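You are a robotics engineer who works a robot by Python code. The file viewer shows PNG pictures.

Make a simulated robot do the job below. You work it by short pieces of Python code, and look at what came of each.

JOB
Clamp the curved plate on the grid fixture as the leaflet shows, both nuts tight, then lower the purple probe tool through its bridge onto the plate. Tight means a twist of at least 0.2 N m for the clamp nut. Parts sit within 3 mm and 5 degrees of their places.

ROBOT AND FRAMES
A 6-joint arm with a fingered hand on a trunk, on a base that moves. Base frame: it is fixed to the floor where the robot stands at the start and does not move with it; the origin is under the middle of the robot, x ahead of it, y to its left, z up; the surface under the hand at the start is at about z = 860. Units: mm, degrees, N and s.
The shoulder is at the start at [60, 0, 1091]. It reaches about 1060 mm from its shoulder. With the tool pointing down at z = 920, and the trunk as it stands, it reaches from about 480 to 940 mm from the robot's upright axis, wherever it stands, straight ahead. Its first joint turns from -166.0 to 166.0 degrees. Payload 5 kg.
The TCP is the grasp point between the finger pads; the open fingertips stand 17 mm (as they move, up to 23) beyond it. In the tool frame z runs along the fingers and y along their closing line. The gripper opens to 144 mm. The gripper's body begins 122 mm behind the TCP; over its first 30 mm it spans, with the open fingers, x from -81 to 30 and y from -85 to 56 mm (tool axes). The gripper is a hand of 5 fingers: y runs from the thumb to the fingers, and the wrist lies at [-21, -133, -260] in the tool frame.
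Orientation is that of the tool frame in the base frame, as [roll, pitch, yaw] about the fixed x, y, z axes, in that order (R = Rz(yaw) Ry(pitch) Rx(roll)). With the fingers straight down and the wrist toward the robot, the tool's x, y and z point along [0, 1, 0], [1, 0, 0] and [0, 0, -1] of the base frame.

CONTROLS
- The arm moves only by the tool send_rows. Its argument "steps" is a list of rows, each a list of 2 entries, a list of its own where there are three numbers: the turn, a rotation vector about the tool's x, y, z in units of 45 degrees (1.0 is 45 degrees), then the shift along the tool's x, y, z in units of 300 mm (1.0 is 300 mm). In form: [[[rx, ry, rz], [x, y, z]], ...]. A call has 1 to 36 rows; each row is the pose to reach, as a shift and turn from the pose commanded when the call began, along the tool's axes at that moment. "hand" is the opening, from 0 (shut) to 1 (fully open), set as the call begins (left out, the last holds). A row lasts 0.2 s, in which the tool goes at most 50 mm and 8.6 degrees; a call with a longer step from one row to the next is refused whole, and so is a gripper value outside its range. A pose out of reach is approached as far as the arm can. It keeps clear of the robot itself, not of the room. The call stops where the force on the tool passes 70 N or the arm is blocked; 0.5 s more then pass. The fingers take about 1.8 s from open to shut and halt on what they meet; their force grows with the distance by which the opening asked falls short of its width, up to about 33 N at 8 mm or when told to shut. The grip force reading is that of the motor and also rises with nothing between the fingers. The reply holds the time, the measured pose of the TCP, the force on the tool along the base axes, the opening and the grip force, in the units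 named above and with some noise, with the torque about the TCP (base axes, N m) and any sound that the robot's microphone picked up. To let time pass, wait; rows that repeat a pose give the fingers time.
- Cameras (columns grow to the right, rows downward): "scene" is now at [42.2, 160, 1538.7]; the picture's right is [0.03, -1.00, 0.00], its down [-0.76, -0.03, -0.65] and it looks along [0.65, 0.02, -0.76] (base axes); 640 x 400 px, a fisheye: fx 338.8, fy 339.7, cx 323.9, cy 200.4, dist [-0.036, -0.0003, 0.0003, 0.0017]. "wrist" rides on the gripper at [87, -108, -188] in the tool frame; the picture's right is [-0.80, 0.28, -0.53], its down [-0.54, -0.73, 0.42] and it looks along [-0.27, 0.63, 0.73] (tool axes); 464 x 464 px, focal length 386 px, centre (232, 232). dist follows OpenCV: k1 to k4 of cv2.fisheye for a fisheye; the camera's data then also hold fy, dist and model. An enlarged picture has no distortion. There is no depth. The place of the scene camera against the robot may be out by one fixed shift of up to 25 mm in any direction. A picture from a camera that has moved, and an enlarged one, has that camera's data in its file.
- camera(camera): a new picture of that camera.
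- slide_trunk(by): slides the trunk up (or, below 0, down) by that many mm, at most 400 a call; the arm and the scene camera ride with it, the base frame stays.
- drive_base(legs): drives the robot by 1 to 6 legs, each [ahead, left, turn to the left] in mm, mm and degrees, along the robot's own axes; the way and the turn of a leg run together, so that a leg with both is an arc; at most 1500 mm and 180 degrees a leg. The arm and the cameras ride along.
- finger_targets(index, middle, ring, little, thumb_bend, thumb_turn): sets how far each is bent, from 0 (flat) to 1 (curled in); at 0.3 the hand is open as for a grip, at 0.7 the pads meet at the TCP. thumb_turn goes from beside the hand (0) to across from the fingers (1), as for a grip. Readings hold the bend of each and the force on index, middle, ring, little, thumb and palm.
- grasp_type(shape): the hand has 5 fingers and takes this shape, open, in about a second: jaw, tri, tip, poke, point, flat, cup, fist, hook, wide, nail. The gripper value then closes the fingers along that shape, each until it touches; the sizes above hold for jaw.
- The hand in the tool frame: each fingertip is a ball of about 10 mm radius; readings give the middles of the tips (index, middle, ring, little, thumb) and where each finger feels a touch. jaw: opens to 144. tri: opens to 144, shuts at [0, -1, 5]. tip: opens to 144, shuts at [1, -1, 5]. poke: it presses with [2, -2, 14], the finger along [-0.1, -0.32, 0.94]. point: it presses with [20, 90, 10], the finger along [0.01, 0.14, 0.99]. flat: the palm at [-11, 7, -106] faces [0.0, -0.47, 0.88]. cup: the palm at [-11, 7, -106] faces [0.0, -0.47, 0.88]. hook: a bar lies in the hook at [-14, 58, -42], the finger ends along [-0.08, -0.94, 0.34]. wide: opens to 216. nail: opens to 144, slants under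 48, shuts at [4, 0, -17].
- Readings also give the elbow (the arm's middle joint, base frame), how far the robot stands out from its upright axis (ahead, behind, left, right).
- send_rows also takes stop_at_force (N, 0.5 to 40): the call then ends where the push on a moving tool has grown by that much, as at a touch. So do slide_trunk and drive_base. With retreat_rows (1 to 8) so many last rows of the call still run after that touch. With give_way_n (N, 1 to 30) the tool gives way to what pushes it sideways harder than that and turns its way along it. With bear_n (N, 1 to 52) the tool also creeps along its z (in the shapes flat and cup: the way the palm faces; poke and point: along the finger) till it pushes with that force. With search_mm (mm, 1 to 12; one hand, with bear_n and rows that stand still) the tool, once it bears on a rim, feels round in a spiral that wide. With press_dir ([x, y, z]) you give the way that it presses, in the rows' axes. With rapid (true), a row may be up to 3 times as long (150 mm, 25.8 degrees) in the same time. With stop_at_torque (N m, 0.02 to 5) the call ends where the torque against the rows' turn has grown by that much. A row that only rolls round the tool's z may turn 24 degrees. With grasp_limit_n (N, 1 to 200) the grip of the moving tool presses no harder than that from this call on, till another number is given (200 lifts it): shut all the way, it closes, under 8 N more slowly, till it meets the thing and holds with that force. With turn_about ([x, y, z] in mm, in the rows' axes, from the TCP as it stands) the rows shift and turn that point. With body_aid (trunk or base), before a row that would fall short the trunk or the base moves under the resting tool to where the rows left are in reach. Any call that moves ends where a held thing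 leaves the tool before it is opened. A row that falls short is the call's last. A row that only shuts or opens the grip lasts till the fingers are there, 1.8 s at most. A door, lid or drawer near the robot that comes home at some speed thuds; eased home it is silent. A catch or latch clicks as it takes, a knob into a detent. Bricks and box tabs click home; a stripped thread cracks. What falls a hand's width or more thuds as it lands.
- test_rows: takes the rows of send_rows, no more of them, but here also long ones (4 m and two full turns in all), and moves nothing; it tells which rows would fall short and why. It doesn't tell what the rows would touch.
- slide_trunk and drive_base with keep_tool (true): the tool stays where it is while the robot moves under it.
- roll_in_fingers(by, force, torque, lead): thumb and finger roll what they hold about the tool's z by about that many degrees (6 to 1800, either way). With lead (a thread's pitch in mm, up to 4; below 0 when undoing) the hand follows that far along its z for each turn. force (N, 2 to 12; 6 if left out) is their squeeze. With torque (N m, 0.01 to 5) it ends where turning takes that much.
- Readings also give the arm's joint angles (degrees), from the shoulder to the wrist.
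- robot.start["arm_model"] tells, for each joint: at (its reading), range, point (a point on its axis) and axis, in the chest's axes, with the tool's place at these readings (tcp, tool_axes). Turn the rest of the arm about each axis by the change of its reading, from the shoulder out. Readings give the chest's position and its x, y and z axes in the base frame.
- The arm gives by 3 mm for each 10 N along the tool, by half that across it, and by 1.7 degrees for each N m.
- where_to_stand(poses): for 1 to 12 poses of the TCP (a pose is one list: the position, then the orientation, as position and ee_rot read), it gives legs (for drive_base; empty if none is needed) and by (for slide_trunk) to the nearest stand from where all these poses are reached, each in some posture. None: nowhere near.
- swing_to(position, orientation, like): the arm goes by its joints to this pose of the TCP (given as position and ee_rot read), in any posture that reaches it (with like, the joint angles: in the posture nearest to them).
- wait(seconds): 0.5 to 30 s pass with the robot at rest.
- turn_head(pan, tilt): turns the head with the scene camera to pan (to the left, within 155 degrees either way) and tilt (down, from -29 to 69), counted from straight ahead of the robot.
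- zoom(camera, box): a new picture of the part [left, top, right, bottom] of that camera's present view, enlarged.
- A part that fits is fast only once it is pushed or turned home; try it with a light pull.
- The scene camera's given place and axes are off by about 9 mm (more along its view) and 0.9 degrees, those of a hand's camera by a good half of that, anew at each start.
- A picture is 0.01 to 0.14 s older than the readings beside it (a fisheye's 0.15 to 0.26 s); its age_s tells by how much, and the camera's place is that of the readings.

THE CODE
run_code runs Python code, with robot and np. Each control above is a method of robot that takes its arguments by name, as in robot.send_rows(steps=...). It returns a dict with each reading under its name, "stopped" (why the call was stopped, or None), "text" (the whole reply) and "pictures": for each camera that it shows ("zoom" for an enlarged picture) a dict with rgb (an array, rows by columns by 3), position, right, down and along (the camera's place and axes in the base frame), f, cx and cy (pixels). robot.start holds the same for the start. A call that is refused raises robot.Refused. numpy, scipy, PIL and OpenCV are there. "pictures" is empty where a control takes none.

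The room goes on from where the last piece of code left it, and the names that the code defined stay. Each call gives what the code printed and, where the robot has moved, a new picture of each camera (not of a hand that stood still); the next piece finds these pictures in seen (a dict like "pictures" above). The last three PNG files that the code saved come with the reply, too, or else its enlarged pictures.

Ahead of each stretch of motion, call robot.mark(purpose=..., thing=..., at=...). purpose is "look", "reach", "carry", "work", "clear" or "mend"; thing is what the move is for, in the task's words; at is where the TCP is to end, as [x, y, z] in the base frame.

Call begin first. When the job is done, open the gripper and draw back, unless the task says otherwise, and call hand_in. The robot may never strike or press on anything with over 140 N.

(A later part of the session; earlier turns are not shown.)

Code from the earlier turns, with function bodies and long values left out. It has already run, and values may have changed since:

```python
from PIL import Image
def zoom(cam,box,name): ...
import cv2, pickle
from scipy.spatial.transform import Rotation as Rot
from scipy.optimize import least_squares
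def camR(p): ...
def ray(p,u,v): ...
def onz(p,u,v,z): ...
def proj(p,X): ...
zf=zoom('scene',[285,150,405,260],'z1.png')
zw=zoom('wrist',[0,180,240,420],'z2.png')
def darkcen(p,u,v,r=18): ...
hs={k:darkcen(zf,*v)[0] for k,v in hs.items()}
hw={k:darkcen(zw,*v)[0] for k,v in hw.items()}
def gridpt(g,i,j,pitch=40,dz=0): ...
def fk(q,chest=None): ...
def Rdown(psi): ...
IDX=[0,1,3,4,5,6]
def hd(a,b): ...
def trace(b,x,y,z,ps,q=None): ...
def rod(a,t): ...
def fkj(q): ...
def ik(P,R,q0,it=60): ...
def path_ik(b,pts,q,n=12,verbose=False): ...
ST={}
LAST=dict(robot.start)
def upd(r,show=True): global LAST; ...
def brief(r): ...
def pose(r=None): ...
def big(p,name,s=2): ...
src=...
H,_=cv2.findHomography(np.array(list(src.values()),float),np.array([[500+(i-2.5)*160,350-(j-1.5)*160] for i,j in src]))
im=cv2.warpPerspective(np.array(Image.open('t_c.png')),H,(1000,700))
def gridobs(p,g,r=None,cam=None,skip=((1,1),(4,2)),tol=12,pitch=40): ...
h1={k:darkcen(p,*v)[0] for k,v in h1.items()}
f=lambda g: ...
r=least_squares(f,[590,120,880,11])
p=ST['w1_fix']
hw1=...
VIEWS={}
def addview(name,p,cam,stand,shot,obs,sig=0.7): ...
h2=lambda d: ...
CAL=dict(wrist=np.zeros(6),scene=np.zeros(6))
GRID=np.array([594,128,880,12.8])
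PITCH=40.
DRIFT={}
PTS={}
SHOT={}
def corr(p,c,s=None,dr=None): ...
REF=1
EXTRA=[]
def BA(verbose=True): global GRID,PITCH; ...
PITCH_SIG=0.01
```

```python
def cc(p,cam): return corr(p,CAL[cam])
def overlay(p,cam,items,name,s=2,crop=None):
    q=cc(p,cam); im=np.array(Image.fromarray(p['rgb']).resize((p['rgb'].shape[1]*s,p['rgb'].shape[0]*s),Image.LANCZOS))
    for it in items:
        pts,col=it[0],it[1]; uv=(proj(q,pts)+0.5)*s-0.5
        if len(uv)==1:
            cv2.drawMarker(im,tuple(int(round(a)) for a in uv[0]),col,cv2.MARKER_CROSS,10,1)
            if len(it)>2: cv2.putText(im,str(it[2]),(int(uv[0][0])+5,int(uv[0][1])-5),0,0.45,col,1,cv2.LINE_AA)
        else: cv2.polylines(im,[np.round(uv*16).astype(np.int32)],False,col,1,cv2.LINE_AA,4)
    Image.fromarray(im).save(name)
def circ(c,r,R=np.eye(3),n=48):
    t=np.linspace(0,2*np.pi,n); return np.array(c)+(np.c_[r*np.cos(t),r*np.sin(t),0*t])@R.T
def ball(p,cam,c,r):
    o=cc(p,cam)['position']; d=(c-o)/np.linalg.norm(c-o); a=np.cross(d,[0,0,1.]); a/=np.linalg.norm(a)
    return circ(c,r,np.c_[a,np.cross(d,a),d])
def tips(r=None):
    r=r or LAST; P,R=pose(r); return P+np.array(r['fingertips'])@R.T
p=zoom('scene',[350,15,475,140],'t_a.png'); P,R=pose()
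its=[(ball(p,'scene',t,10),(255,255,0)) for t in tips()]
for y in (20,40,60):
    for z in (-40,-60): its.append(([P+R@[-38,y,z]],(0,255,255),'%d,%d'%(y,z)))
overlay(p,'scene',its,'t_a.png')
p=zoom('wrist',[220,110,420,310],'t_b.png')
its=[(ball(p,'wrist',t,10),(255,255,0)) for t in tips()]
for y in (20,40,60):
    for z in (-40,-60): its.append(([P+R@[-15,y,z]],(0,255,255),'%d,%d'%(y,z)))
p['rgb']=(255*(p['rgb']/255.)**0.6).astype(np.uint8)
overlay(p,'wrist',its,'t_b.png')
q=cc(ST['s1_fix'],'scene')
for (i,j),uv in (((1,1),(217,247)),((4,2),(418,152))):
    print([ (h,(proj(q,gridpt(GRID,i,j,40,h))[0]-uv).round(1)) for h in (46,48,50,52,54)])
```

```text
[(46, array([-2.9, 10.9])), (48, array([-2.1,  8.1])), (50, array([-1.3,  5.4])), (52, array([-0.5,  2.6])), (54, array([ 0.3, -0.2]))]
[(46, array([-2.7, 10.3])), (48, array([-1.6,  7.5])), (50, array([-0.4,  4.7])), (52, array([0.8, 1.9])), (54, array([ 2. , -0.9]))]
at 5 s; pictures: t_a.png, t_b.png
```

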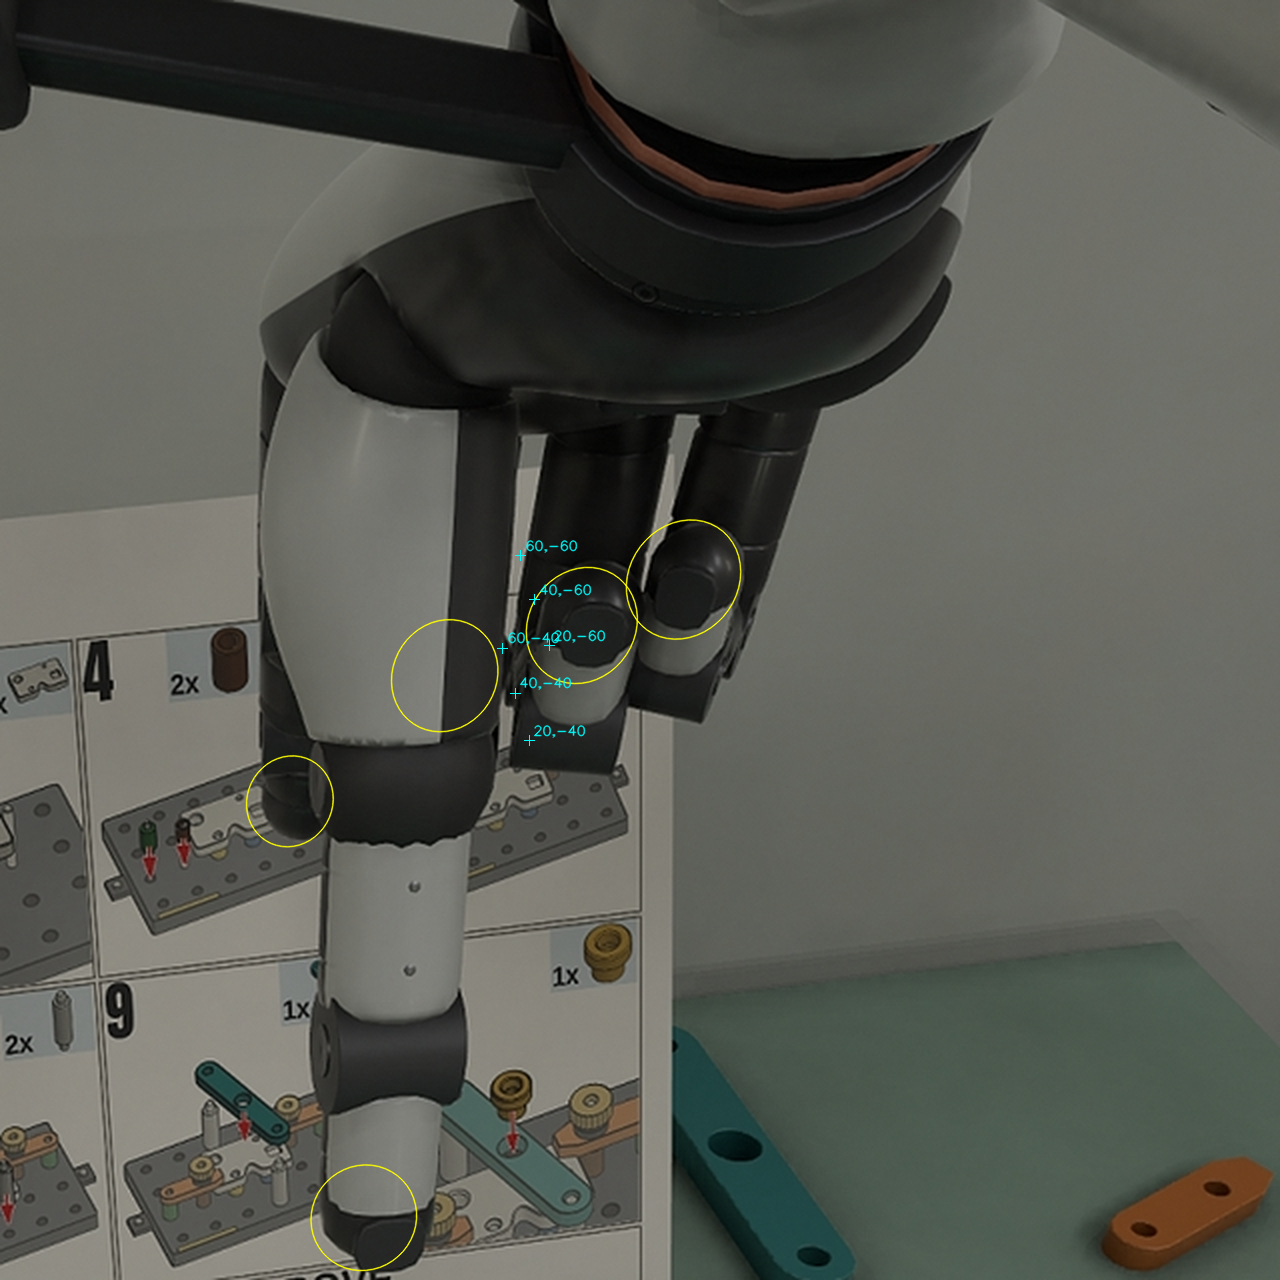

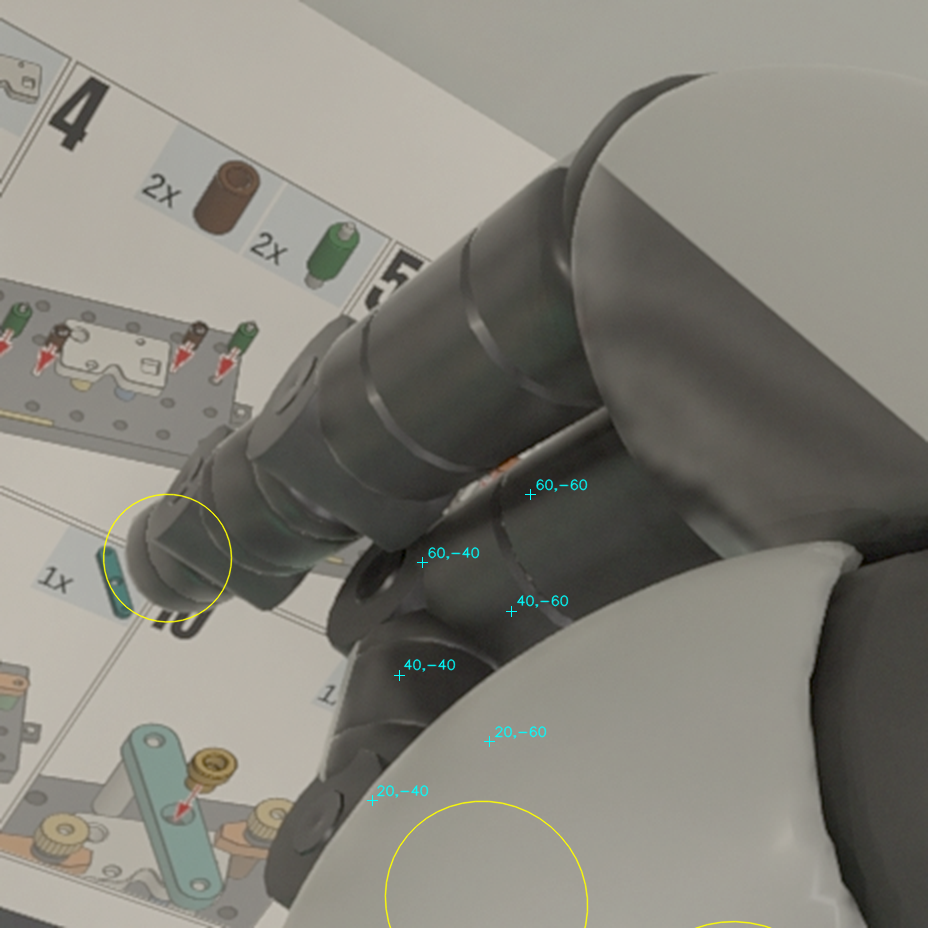

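```python
from scipy.spatial.transform import Slerp
def Rh(psi,lean=0,pitch=0):
    # lean>0: the hand's top leans toward tool +x (little-finger side up); pitch>0: the top leans toward the thumb side
    return Rdown(psi)@rod([0,1,0],np.radians(-lean))@rod([1,0,0],np.radians(-pitch))
print((Rh(0,20)@[0,0,-100]),(Rh(0,0,20)@[0,0,-100]))
def plan(wps,start=None,step=38.,astep=7.,round_mm=30.,ease=True,minrows=2):
    P0,Rs=start or pose(); Ps=[P0]; Rl=[Rs]
    for w in wps:
        Ps.append(np.array(w[0],float)); Rl.append(w[1] if len(w)>1 and w[1] is not None else Rl[-1])
    Ps=np.array(Ps); rots=Rot.from_matrix(np.array(Rl))
    L=[max(np.linalg.norm(Ps[i+1]-Ps[i]),np.degrees((rots[i].inv()*rots[i+1]).magnitude())*step/astep,1e-3) for i in range(len(Ps)-1)]
    s=np.r_[0,np.cumsum(L)]; sl=Slerp(s,rots); tot=s[-1]
    def at(x):
        w=min(round_mm,x,tot-x); xs=np.clip(x+np.linspace(-w,w,9),0,tot)
        return np.array([np.interp(xs,s,Ps[:,k]).mean() for k in range(3)]), sl(xs).mean().as_matrix()
    n=minrows
    while True:
        w=np.ones(n)
        if ease:
            for k,f in enumerate((0.4,0.75)):
                if k<n: w[k]=min(w[k],f)
            for k,f in enumerate((0.25,0.55,0.8)):
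                if k<n: w[n-1-k]=min(w[n-1-k],f)
        if tot/w.sum()<=step: break
        n+=1
    return [at(x) for x in np.cumsum(w)/w.sum()*tot]
def torows(ps,base=None):
    P0,Rs=base or pose()
    return [[list(map(float,np.degrees(Rot.from_matrix(Rs.T@R).as_rotvec())/45)),list(map(float,Rs.T@(P-P0)/300))] for P,R in ps]
def move(wps,hand=None,hold=0,show=True,test=False,**kw):
    pk={k:kw.pop(k) for k in ('step','astep','round_mm','ease','minrows') if k in kw}
    ps=plan(wps,**pk); ps+= [ps[-1]]*hold; rows=torows(ps)
    if test: print(len(rows),robot.test_rows(steps=rows)['text']); return ps
    if hand is not None: kw['hand']=float(hand)
    r=upd(robot.send_rows(steps=rows,**kw),show)
    P,R=pose()
    if show: print('   rows',len(rows),'miss',P-ps[-1][0],np.degrees(Rot.from_matrix(R@ps[-1][1].T).as_rotvec()),'q',r['joint angles'])
    return r
def jchk(ps):
    q=np.array(LAST['joint angles']); C=np.array(LAST['chest position']); A=np.array(LAST['chest axes']).T; o=[]
    for P,R in ps:
        q,e=ik(A.T@(P-C),A.T@R,q,30); o.append(np.r_[q[IDX],e])
    o=np.array(o); print('q min',o.min(0).round(),'max',o.max(0).round(),'end',o[-1].round())
RP=Rh(73,20)
ps=move([((545,300,1040),Rh(55,15)),((499,458,945),RP)],test=True); jchk(ps)
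```

```text
[ 0.   34.2  93.97] [-34.2    0.    93.97]
16 every row is in reach
fingertips at the last pose, as now bent (base frame): [[522.0, 529.0, 939.0], [487.0, 455.0, 1012.0], [501.0, 446.0, 1031.0], [513.0, 440.0, 1046.0], [475.0, 377.0, 943.0]]
q min [-37. -29. 109. -21.  29. -74.   0.] max [ -7. -18. 136.  11.  60. -10.   0.] end [-37. -21. 136.  11.  29. -64.   0.]
at 5 s; pictures: scene, wrist
```

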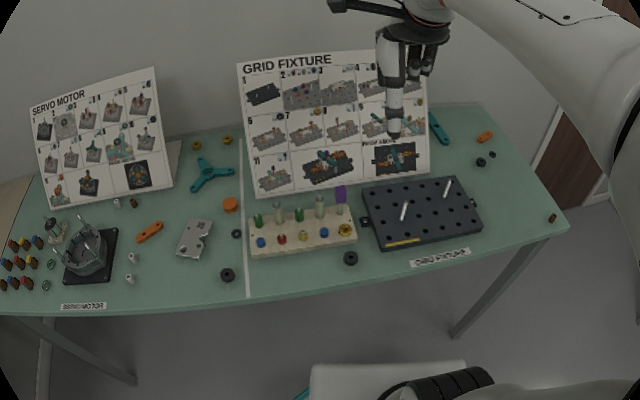

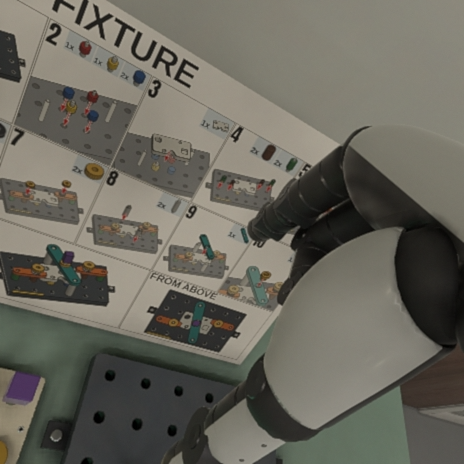

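```python
def Z(cam,box): return robot.zoom(camera=cam,box=[float(b) for b in box])['pictures']['zoom']
for n,box in dict(plate=[140,185,247,292],slL=[85,160,192,267],nuts=[160,105,267,212],right=[410,95,517,202],slR=[480,160,587,267]).items():
    ST['s1_'+n]=Z('scene',box)
robot.mark(purpose='reach',thing='blue support pin',at=[499,461,891])
r=move([((550,320,1030),Rh(45,12))],hand=0.2)
print(r['fingertips'],r['bend'])
W2=Z('wrist',[0,0,464,464]); big(W2,'t_a.png')
```

```text
t 7.1 pos [550.6, 320.0, 1028.8] rot [-179.8, 12.2, 135.0] F [-1.3, -0.2, 0.1] T [-0.03, 0.0, 0.04] w 31.2 gf 0.0 ff [0.1, 0.0, 0.1, 0.1, 0.0, 0.1]  
   | joints allow a turn about the tool's z of: [10.0, -100.0]
   rows 9 miss [ 0.6  0.  -1.2] [-0.28 -0.   -0.04] q [-15.8, -26.7, 0.0, 127.4, -0.3, 49.2, -52.8]
[[1.9, 16.0, 2.6], [-11.7, -5.2, -68.1], [-35.0, -10.1, -79.7], [-50.5, -11.7, -89.0], [1.0, -21.8, 2.0]] [0.68, 0.94, 0.96, 0.97, 0.61, 1.0]
at 7 s; pictures: scene, wrist, t_a.png
```

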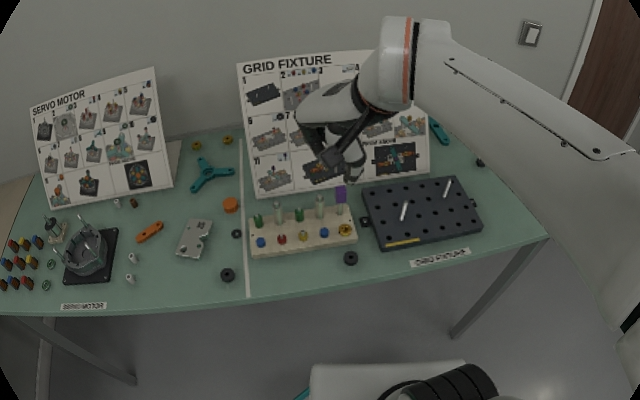

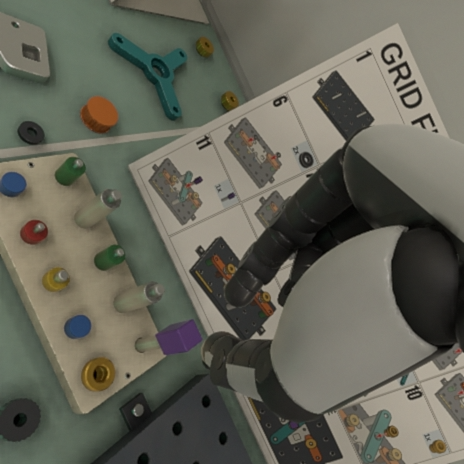

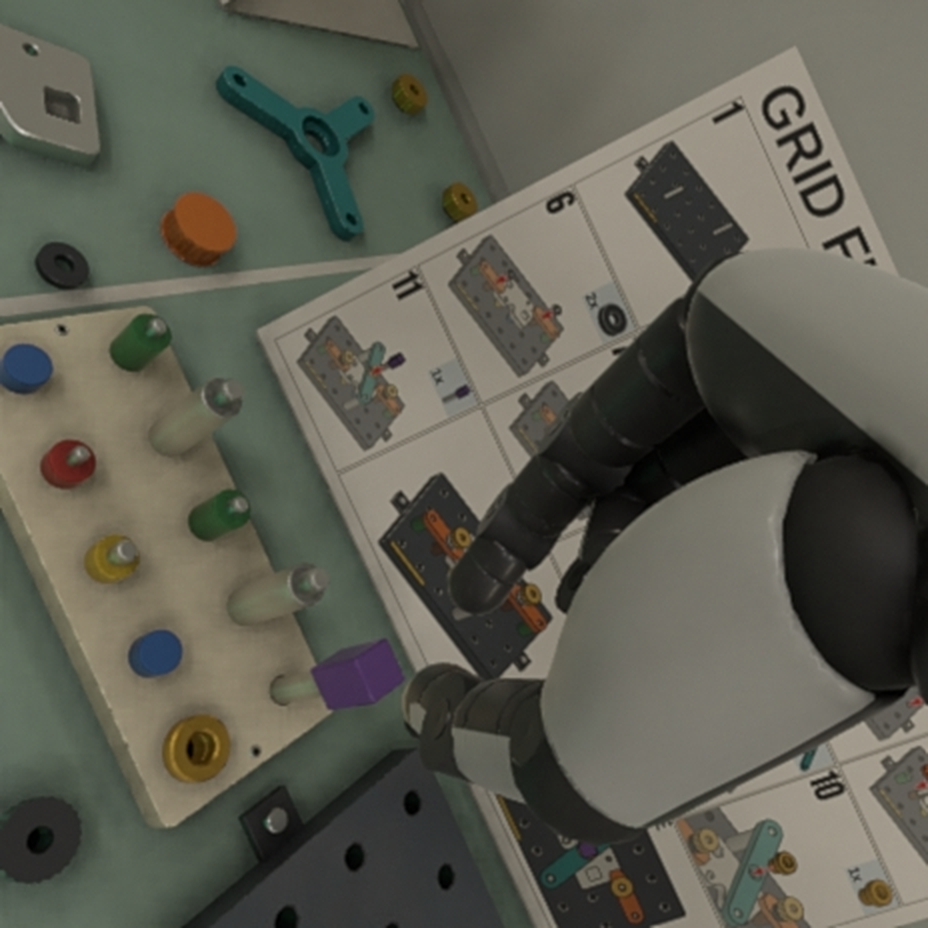

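```python
ST['w2_a']=Z('wrist',[0,145,160,305]); ST['w2_b']=Z('wrist',[70,294,240,464]); 
def predov(p,cam,name,extra=[]):
    overlay(p,cam,[([X],(255,255,0),n) for n,X in PTS.items()]+[([gridpt(GRID,i,j)],(0,255,255)) for i in range(6) for j in range(4)]+extra,name)
big(ST['w2_a'],'t_a.png'); big(ST['w2_b'],'t_b.png')
p=Z('wrist',[190,200,370,380]); p['rgb']=(255*(p['rgb']/255.)**0.6).astype(np.uint8); ST['w2_f']=p; R2=dict(LAST)
overlay(p,'wrist',[(ball(p,'wrist',t,10),(255,255,0)) for t in tips()[[0,4]]],'t_c.png')
```

```text
at 7 s; pictures: t_a.png, t_b.png, t_c.png
```

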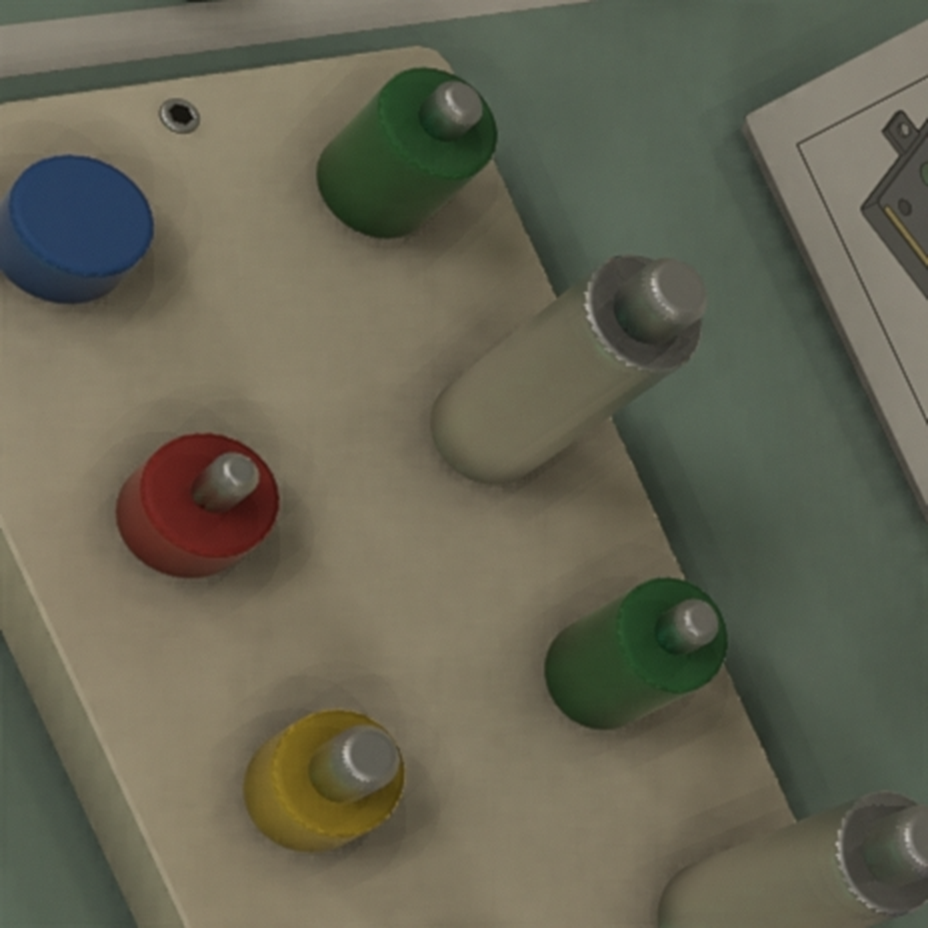

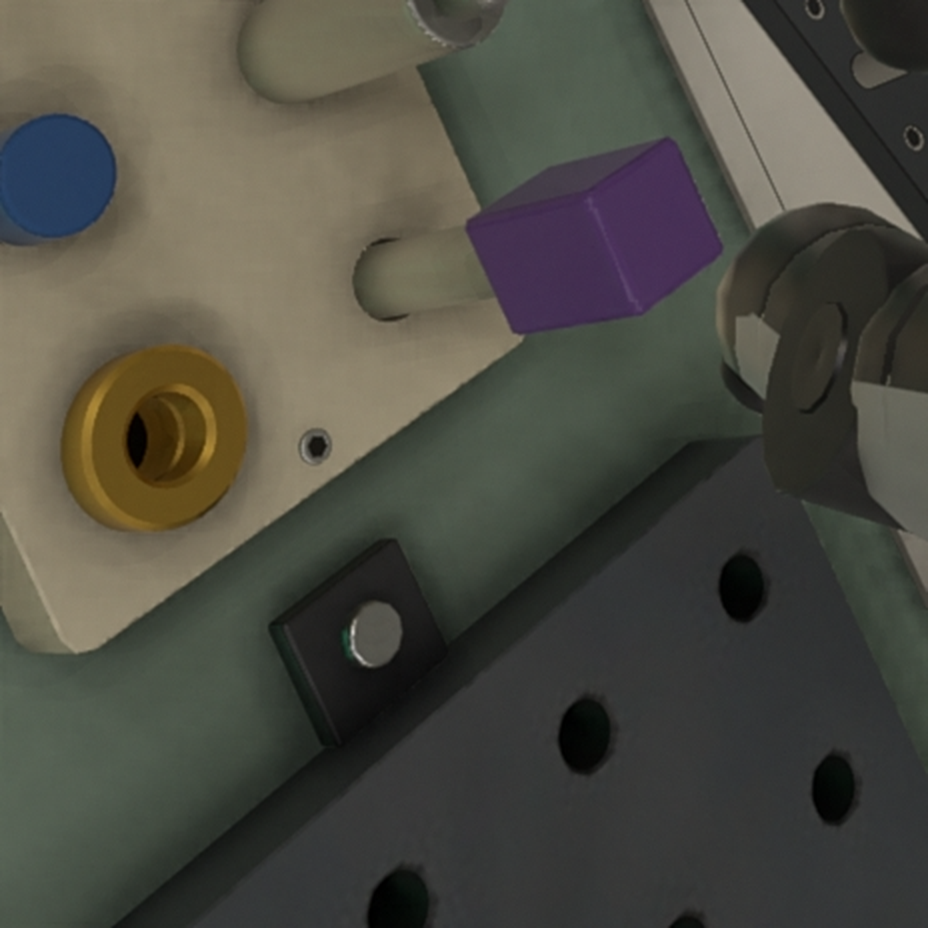

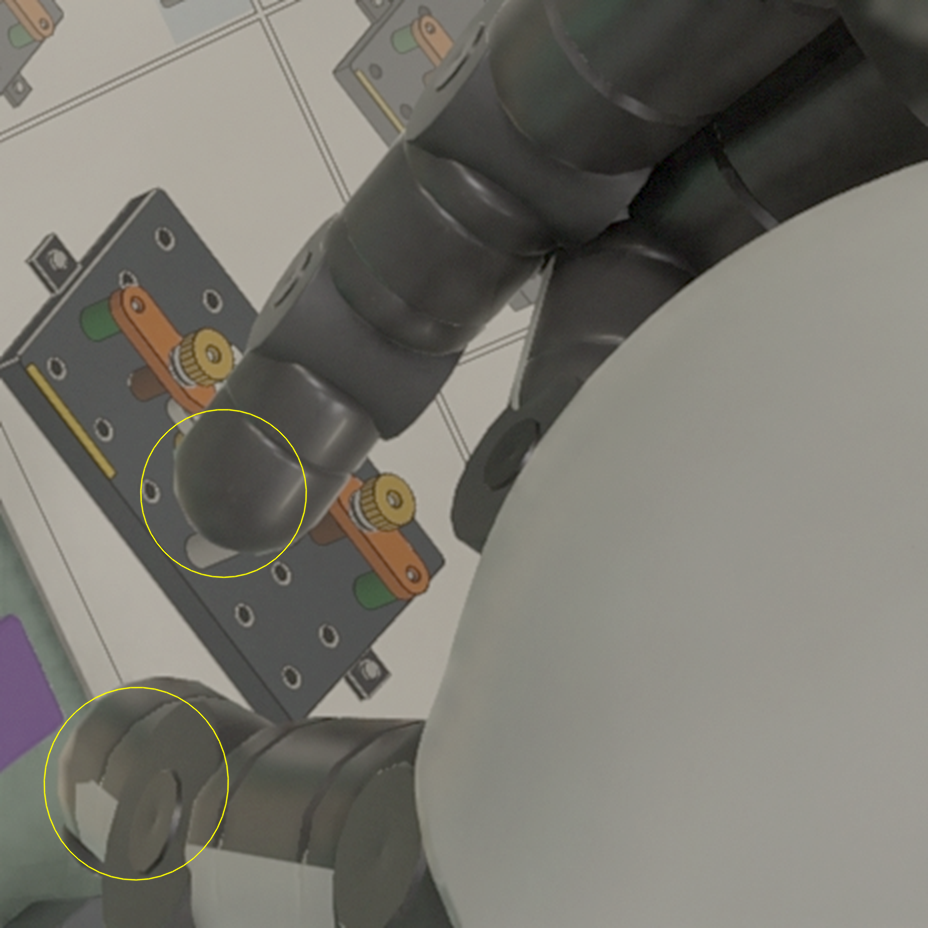

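```python
addview('w2a',ST['w2_a'],'wrist',1,'w2',h2(dict(scrL=(180,115),blue1=(80,215),red=(237,473),yel=(369,755),g1=(457,103),g2=(695,621),p1=(676,290))),0.7)
hb={k:darkcen(ST['w2_b'],*v,r=26)[0] for k,v in {(0,3):(371,293),(0,2):(292,367),(1,3):(416,394)}.items()}
addview('w2b',ST['w2_b'],'wrist',1,'w2',{**hb,**h2(dict(scrR=(316,446),tabL=(376,633),blue2=(57,176),bush=(171,435)))},0.6)
BA()
p=ST['w2_f']
overlay(p,'wrist',[(ball(p,'wrist',t,r_),(255,255,0)) for t in tips()[[0,4]] for r_ in (8,10)],'t_c.png')
```

```text
wrist [-2.24  0.54 -4.25  0.32  0.08  0.19] +- [2.23 1.37 3.53 0.2  0.18 0.24]
scene [ 2.13 13.32 11.33  0.66 -0.17  0.24] +- [2.42 2.33 3.75 0.11 0.21 0.25]
grid [593.91 129.2  878.86  12.64] 39.99947097558492 +- [1.39 0.97 3.95 0.32 0.01]
drift {0: array([-1.03, -1.12, -0.04,  0.2 ])}
s0f 21 rms 0.10 [] shot [-0.02  0.05  0.06  0.03 -0.01  0.  ]
w0f 19 rms 0.08 [] shot [ 0.01 -0.06  0.07 -0.04 -0.02  0.01]
s1f 21 rms 0.11 [] shot [ 0.01 -0.05 -0.07 -0.03  0.   -0.  ]
w1f 6 rms 0.11 [] shot [-0.02  0.08 -0.    0.02  0.   -0.  ]
s0t 13 rms 0.33 [] shot [-0.02  0.05  0.06  0.03 -0.01  0.  ]
s1t 12 rms 0.35 [] shot [ 0.01 -0.05 -0.07 -0.03  0.   -0.  ]
w2a 7 rms 0.25 [] shot [ 0.01 -0.02 -0.06  0.01  0.01 -0.01]
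w2b 7 rms 0.18 [] shot [ 0.01 -0.02 -0.06  0.01  0.01 -0.01]
blue1 [493.94 464.05 886.84]; blue2 [522.52 341.44 885.16]; bush [531.2  300.62 884.84]; g1 [541.19 474.97 906.42]; g2 [559.36 393.07 906.96]; knut [470.79 289.55 876.09]; p1 [551.66 434.52 934.12]; p2 [568.22 352.04 936.59]; red [504.19 423.7  894.75]; scrL [514.55 485.51 875.33]; scrR [557.86 290.36 876.21]; tabL [565.41 258.28 868.06]; yel [513.23 382.6  895.86];
at 7 s; pictures: t_c.png
```

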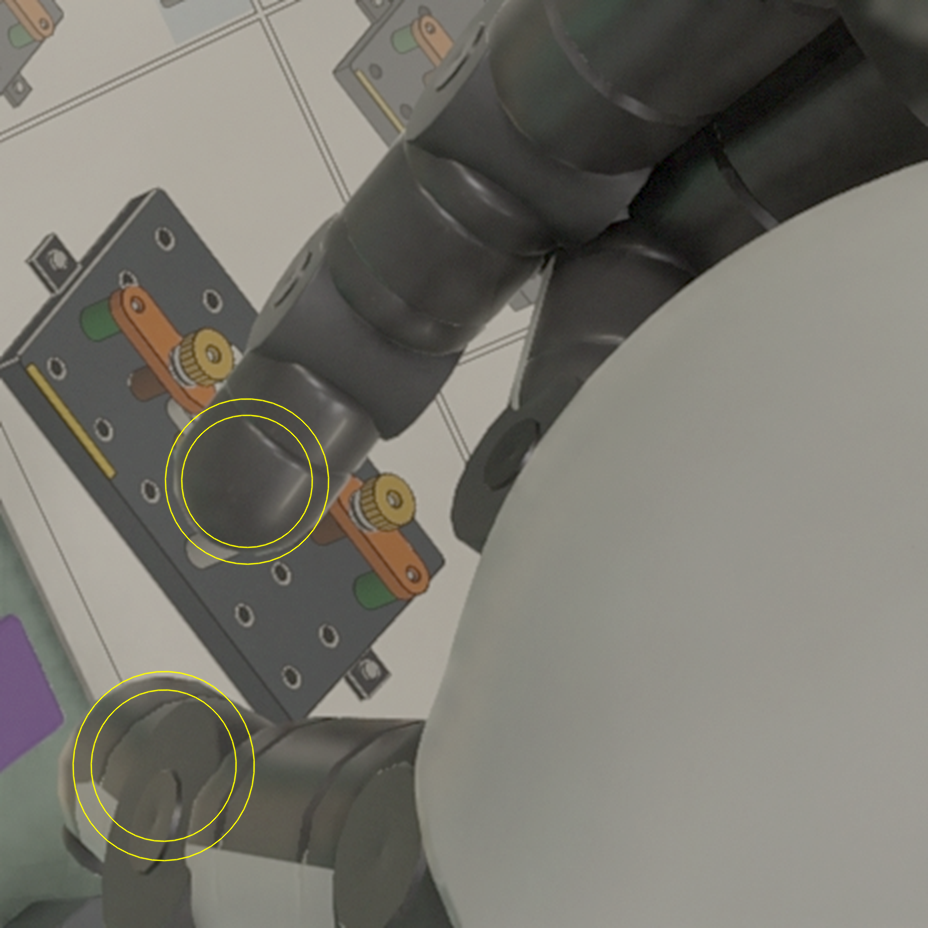

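```python
_p={k:v for k,v in ST['w2_f'].items() if k!='rgb'}; _t=tips(R2)[[0,4]]
def tipcon(cal,g,pt,P,_p=_p,_t=_t):
    e=proj(corr(_p,cal['wrist']),_t)-np.array([[248,480],[158,768]])/2
    return np.r_[e[0]/1.6,e[1]/4]
EXTRA.append(tipcon); BA()
G=np.array([1.5,-2.4,2.3])
def at(X,R,g=None): return (np.array(X,float)-R@(G if g is None else np.array(g)),R)
def gp(g=None,r=None):
    P,R=pose(r); return P+R@(G if g is None else np.array(g))
b=PTS['blue1'].copy()
r=move([at([b[0]+3,b[1]-25,950],RP),at([b[0],b[1],912],RP)],hand=0.28)
print(r['fingertips'],r['bend'])
ST['w3']=Z('wrist',[110,220,310,420]); predov(ST['w3'],'wrist','t_a.png',[(ball(ST['w3'],'wrist',t,r_),(255,255,0)) for t,r_ in zip(tips()[[0,4]],(9,10))])
```

```text
wrist [-2.31  0.52 -3.84  0.32  0.06  0.19] +- [0.7  0.85 1.84 0.2  0.17 0.22]
scene [ 2.12 13.4  11.71  0.66 -0.17  0.24] +- [2.36 1.39 1.88 0.11 0.2  0.23]
grid [594.09 129.26 878.48  12.64] 39.99945644862483 +- [1.02 0.53 1.5  0.3  0.01]
drift {0: array([-1.02, -1.1 , -0.04,  0.2 ])}
s0f 21 rms 0.10 [] shot [-0.02  0.05  0.06  0.03 -0.01  0.  ]
w0f 19 rms 0.08 [] shot [ 0.01 -0.05  0.07 -0.04 -0.02  0.01]
s1f 21 rms 0.11 [] shot [ 0.01 -0.05 -0.07 -0.03  0.   -0.  ]
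w1f 6 rms 0.11 [] shot [-0.01  0.09 -0.    0.03  0.   -0.  ]
s0t 13 rms 0.33 [] shot [-0.02  0.05  0.06  0.03 -0.01  0.  ]
s1t 12 rms 0.35 [] shot [ 0.01 -0.05 -0.07 -0.03  0.   -0.  ]
w2a 7 rms 0.25 [] shot [ 0.01 -0.03 -0.07  0.    0.01 -0.01]
w2b 7 rms 0.18 [] shot [ 0.01 -0.03 -0.07  0.    0.01 -0.01]
blue1 [494.11 464.11 886.47]; blue2 [522.7  341.49 884.78]; bush [531.38 300.68 884.46]; g1 [541.36 475.03 906.05]; g2 [559.54 393.12 906.58]; knut [470.96 289.6  875.72]; p1 [551.83 434.58 933.74]; p2 [568.39 352.09 936.22]; red [504.36 423.76 894.37]; scrL [514.71 485.56 874.96]; scrR [558.03 290.41 875.85]; tabL [565.59 258.33 867.69]; yel [513.41 382.66 895.47]; 
t 9.8 pos [494.9, 463.8, 916.5] rot [179.8, 19.8, 163.0] F [-0.2, -0.2, 0.2] T [0.01, 0.01, 0.0] w 39.7 gf 0.1 ff [0.1, 0.1, 0.1, 0.0, 0.0, 0.1]  
   | joints allow a turn about the tool's z of: [0.0, -110.0]
   rows 8 miss [-0.51 -2.42  1.83] [0.24 0.14 0.07] q [-38.3, -19.0, 0.0, 139.0, 14.8, 23.5, -64.4]
[[0.1, 28.9, 5.4], [-11.7, -5.0, -66.8], [-35.1, -9.7, -79.1], [-52.1, -12.3, -87.8], [-0.5, -31.7, 4.0]] [0.59, 0.93, 0.95, 0.96, 0.59, 1.0]
at 10 s; pictures: scene, wrist, t_a.png
```

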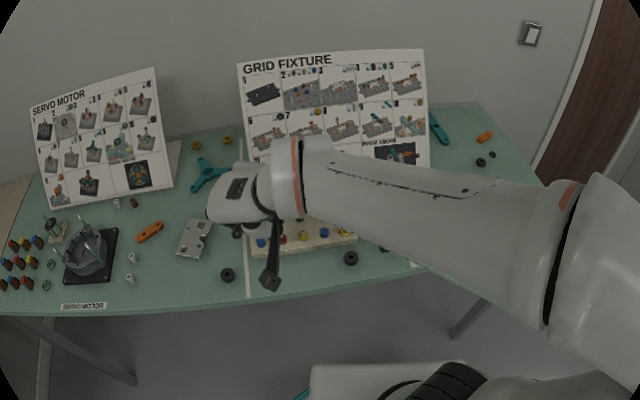

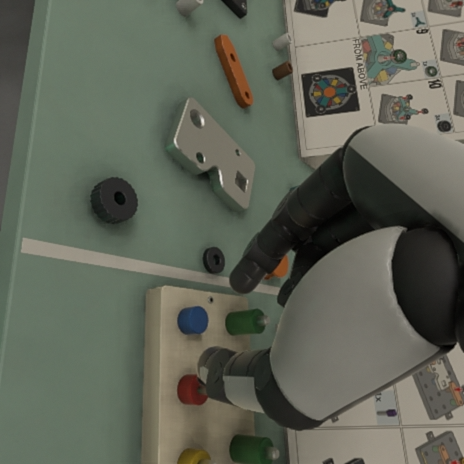

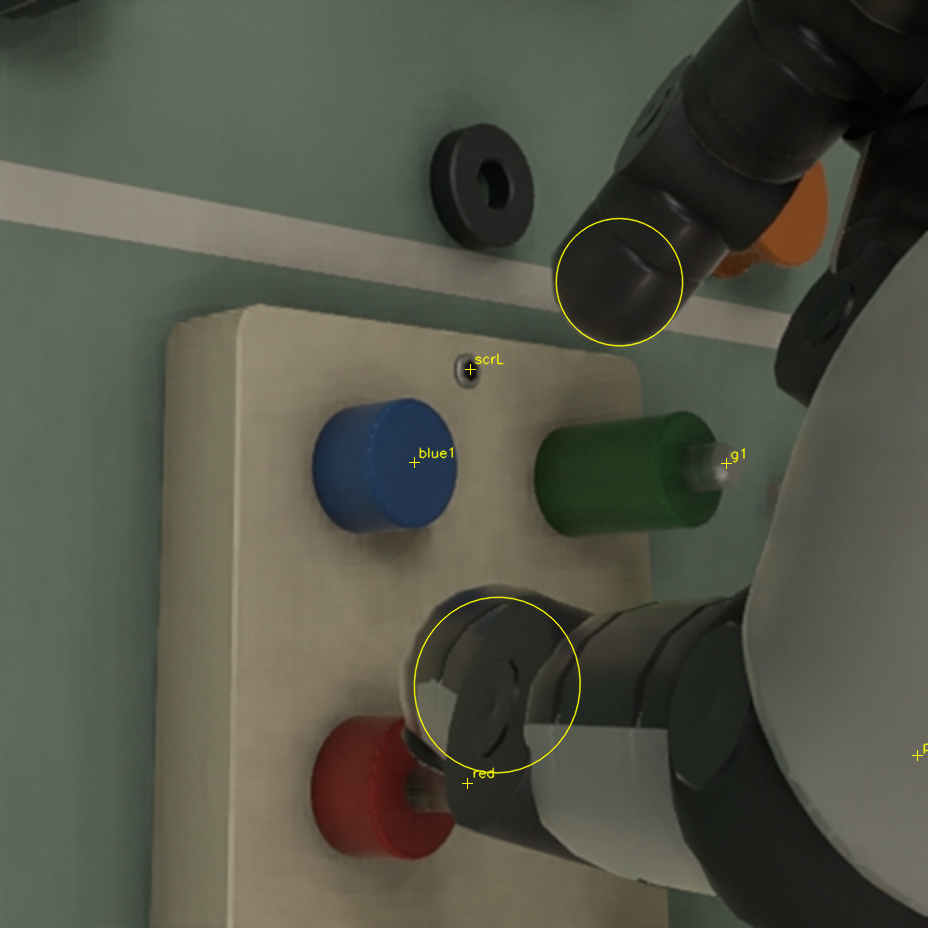

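```python
R3=dict(LAST)
for k in range(2):
    r=upd(robot.wait(seconds=0.5)); print(r['fingertips'][0],r['fingertips'][4],r['chest position'],r['robot x, y, heading'])
ST['w3']=Z('wrist',[150,270,270,390]); p=ST['w3']; b=PTS['blue1']
overlay(p,'wrist',[(circ([b[0],b[1],z],9),(255,255,0)) for z in (875.2,886.5)],'t_a.png')
ST['w3_plate']=Z('wrist',[140,20,340,220]); big(ST['w3_plate'],'t_b.png')
```

```text
t 10.3 pos [495.0, 463.8, 916.3] rot [179.8, 19.9, 163.0] F [-0.1, -0.2, 0.7] T [-0.02, -0.01, -0.03] w 39.7 gf 0.1 ff [0.0, 0.1, 0.0, 0.0, 0.0, 0.0]  
   | mean force: [0.11, 0.05, 0.32]
[0.1, 28.9, 5.4] [-0.5, -31.7, 4.0] [97.0, 172.1, 992.7] [97.1, 171.1, -0.1]
t 10.8 pos [495.0, 463.8, 916.3] rot [179.8, 19.9, 163.0] F [0.1, 0.1, 0.2] T [-0.02, 0.01, 0.0] w 39.7 gf 0.0 ff [0.0, 0.0, 0.0, 0.1, 0.1, 0.0]  
   | mean force: [-0.05, 0.15, 0.47]
[0.1, 28.9, 5.4] [-0.5, -31.7, 4.0] [97.0, 172.1, 992.7] [97.1, 171.1, -0.1]
at 11 s; pictures: scene, wrist, t_a.png, t_b.png
```

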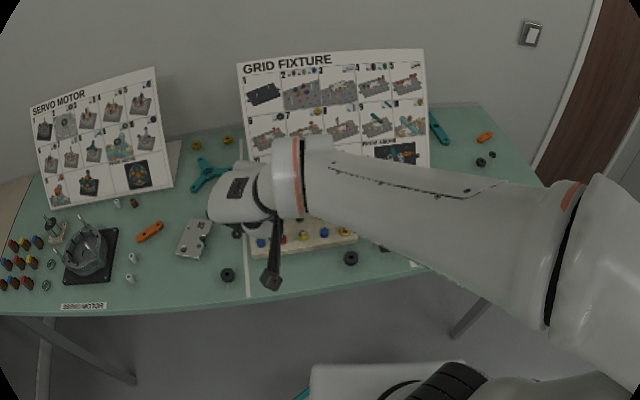

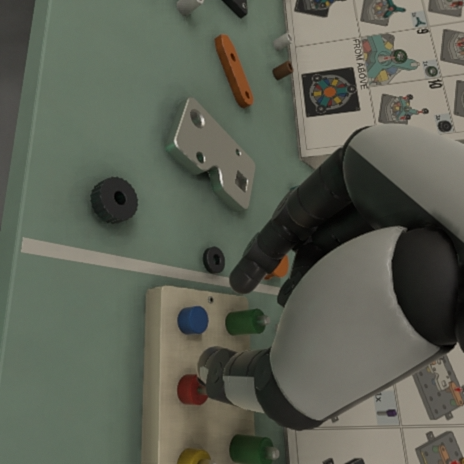

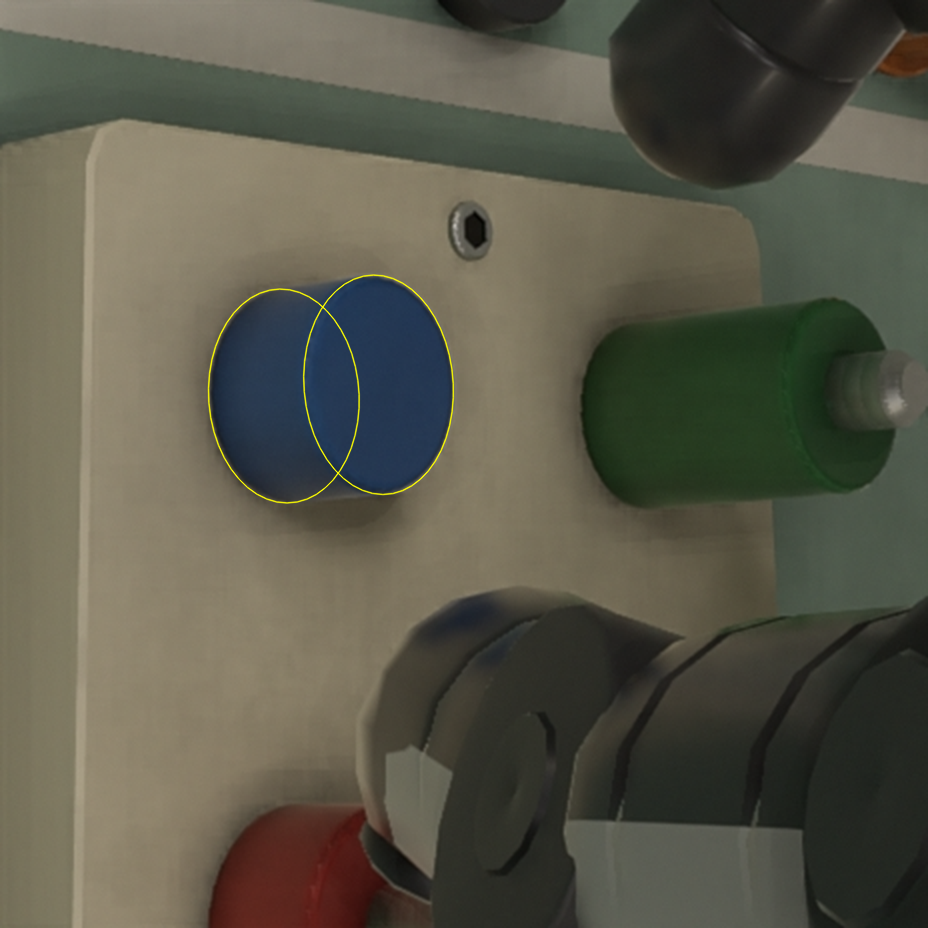

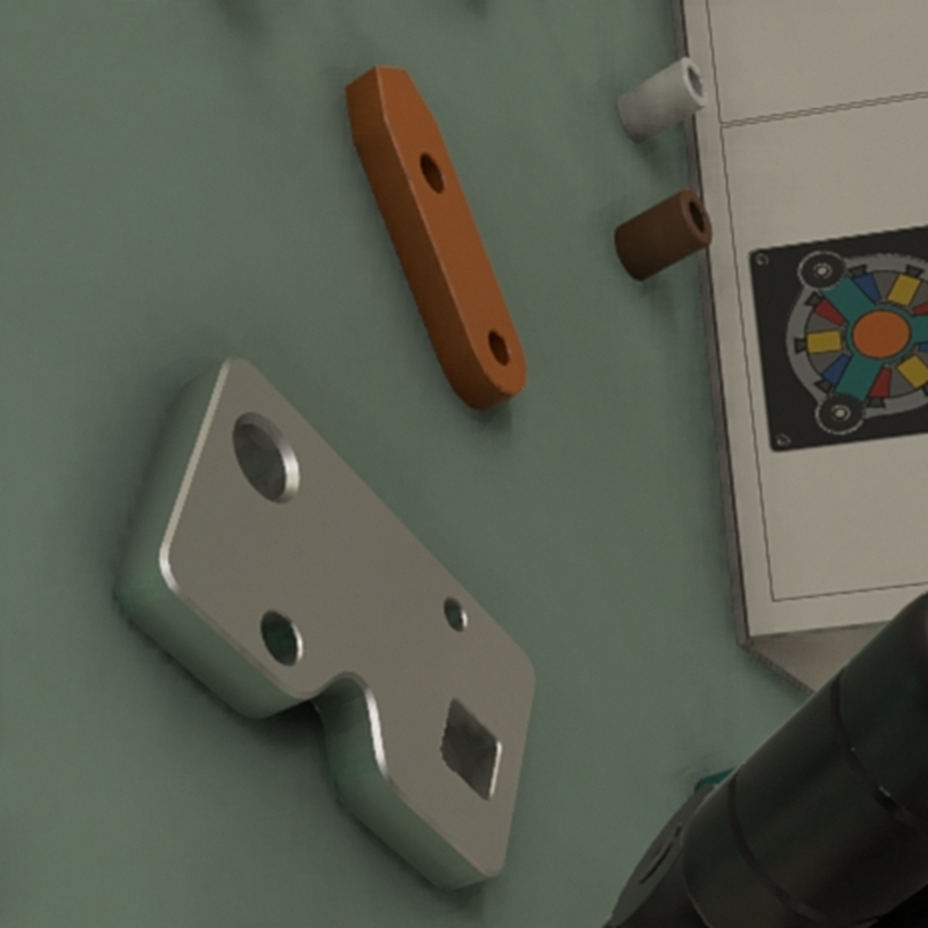

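```python
G=np.array([0.5,-1.5,4.0])
r=move([at([b[0],b[1],899],RP)],hand=0.19,step=15)
print(r['fingertips'],r['bend'],gp())
```

```text
t 11.9 pos [492.0, 466.4, 904.0] rot [179.8, 19.9, 163.0] F [-0.4, -0.8, -0.8] T [0.0, 0.01, -0.03] w 25.9 gf 0.0 ff [0.0, 0.1, 0.1, 0.0, 0.0, 0.0]  
   | joints allow a turn about the tool's z of: [0.0, -110.0]
   rows 3 miss [-1.69  0.6   1.07] [0.21 0.04 0.07] q [-39.1, -17.7, 0.0, 140.0, 16.6, 20.7, -64.4]
[[0.7, 20.0, 5.5], [-11.5, -6.0, -68.1], [-35.1, -9.7, -79.1], [-52.1, -12.3, -87.8], [0.2, -21.0, 3.0]] [0.65, 0.93, 0.95, 0.97, 0.63, 1.0] [492.42 464.72 900.06]
at 12 s; pictures: scene, wrist
```

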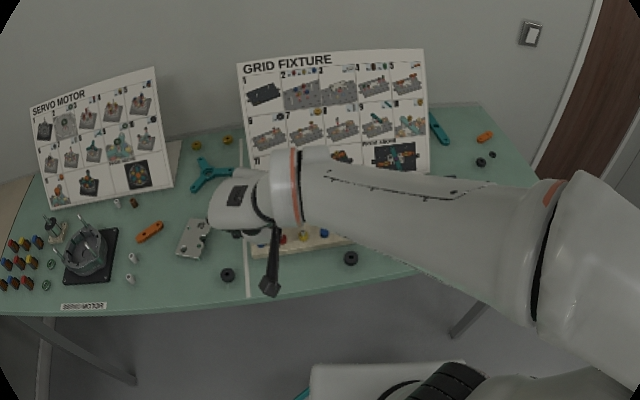

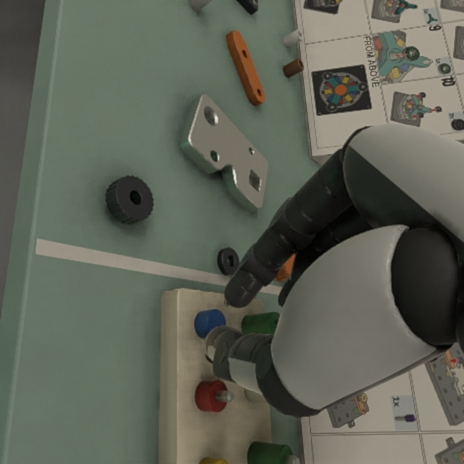

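```python
G=np.array([0.5,-0.5,4.3])
r=move([at([b[0],b[1],896],RP),at([b[0],b[1],885.6],RP)],hand=0.22,step=5,round_mm=3,stop_at_force=5)
print(r['fingertips'],r['bend'],gp())
p=Z('wrist',[170,260,290,380]); 
overlay(p,'wrist',[(circ([b[0],b[1],z],9),(255,255,0)) for z in (875.2,886.5)]+[(ball(p,'wrist',t,r_),(0,255,255)) for t,r_ in zip(tips()[[0,4]],(9,10))],'t_a.png')
```

```text
t 13.6 pos [495.0, 465.4, 893.0] rot [-179.4, 20.1, 163.4] F [-0.4, -0.1, 0.9] T [-0.05, 0.0, 0.02] w 32.7 gf 0.1 ff [0.1, 0.0, 0.0, 0.0, 1.9, 0.0] STOP stopped in row 6: the force on the tool changed by as much as was asked; the commanded pose now lies on the row's line, as far along as the tool got
   | touch: [-, -, -, -, [4.1, -31.5, 16.9]]
   | joints allow a turn about the tool's z of: [0.0, -110.0]
   | stopped in row 6: the force on the tool changed by as much as was asked; the commanded pose now lies on the row's line, as far along as the tool got
   rows 6 miss [1.7  0.52 3.19] [-0.57  0.07  0.19] q [-38.9, -16.4, 0.0, 140.3, 17.4, 19.3, -65.1]
[[0.2, 25.2, 4.3], [-12.1, -4.8, -67.7], [-35.1, -9.7, -79.1], [-52.1, -12.3, -87.8], [-1.6, -26.7, 4.1]] [0.61, 0.93, 0.95, 0.96, 0.61, 1.0] [495.81 464.59 888.8 ]
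at 14 s; pictures: scene, wrist, t_a.png
```

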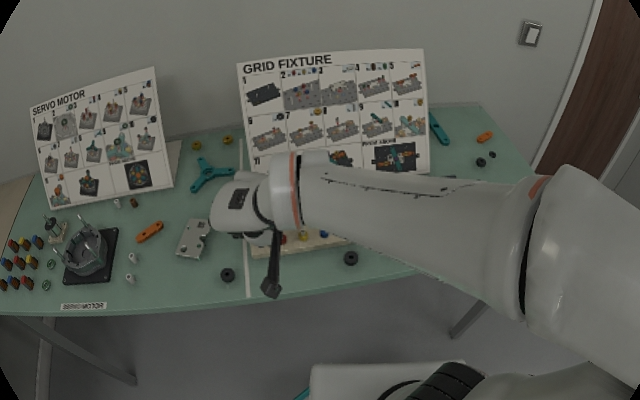

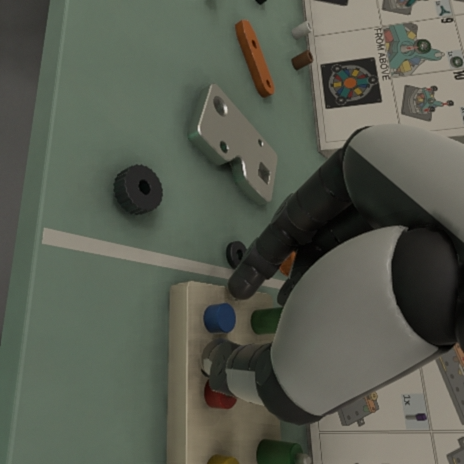

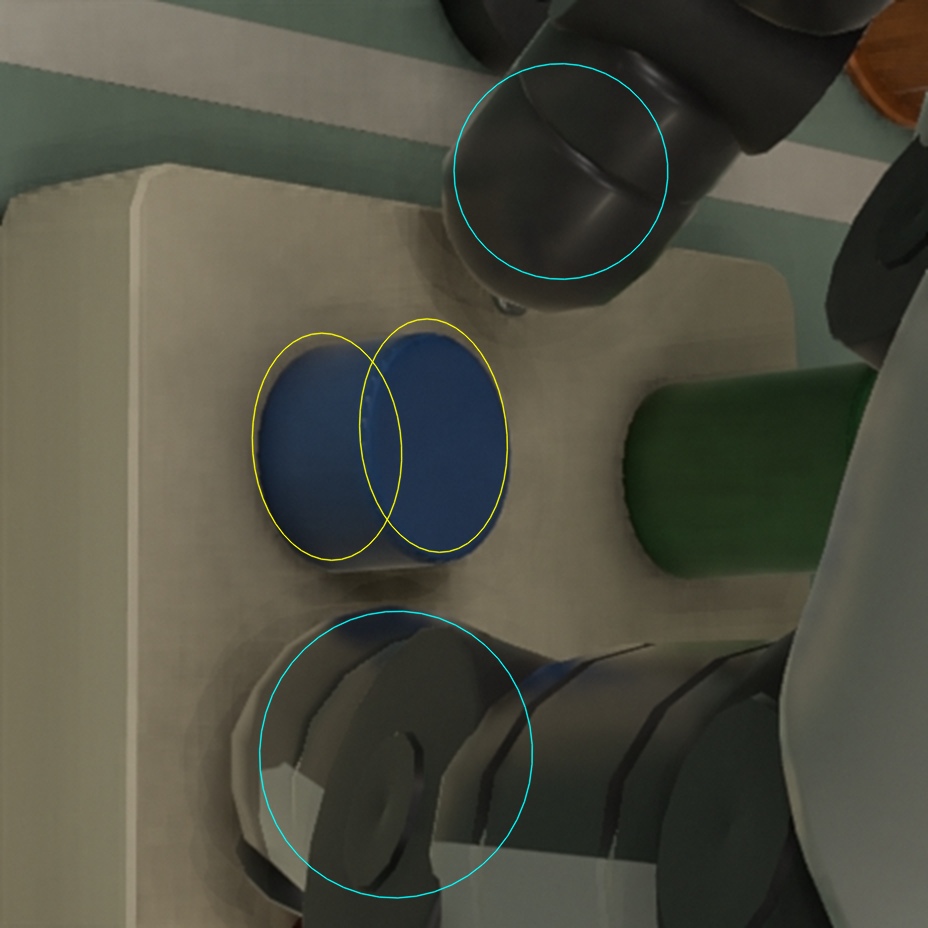

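```python
RP=Rh(73,20,-2)
r=move([at([b[0]+0.3,b[1],888.0],RP)],hand=0.0,hold=4,grasp_limit_n=10)
print(r['fingertips'],r['bend'],gp())
def tipov(name='t_a.png',extra=[],box=[170,260,290,380],gam=0.7):
    p=Z('wrist',box); q=dict(p); q['rgb']=(255*(p['rgb']/255.)**gam).astype(np.uint8)
    overlay(q,'wrist',extra+[(ball(p,'wrist',t,r_),(0,255,255)) for t,r_ in zip(tips()[[0,4]],(9,10))],name); return p
p=tipov(extra=[(circ([b[0],b[1],z],9),(255,255,0)) for z in (875.2,886.5)])
```

```text
t 15.2 pos [492.4, 464.5, 893.6] rot [-178.3, 20.0, 162.6] F [-0.7, 2.2, 1.6] T [0.1, -0.01, 0.07] w 23.4 gf 4.3 ff [3.4, 0.0, 0.1, 0.0, 1.8, 0.1]  
   | mean force: [-0.95, -0.54, 3.31]
   | touch: [[1.8, 26.1, 17.1], -, -, -, [-0.2, -6.8, 4.6]]
   | joints allow a turn about the tool's z of: [0.0, -110.0]
   rows 6 miss [-1.25 -0.52  1.41] [ 0.27 -0.08 -0.3 ] q [-40.1, -16.4, 0.0, 140.0, 10.1, 20.0, -56.9]
[[0.2, 25.2, 4.3], [-12.0, -4.3, -68.0], [-35.0, -9.9, -80.0], [-50.9, -12.0, -87.5], [0.1, -17.2, 4.3]] [0.61, 0.93, 0.95, 0.96, 0.66, 1.0] [493.16 463.6  889.4 ]
at 15 s; pictures: scene, wrist, t_a.png
```

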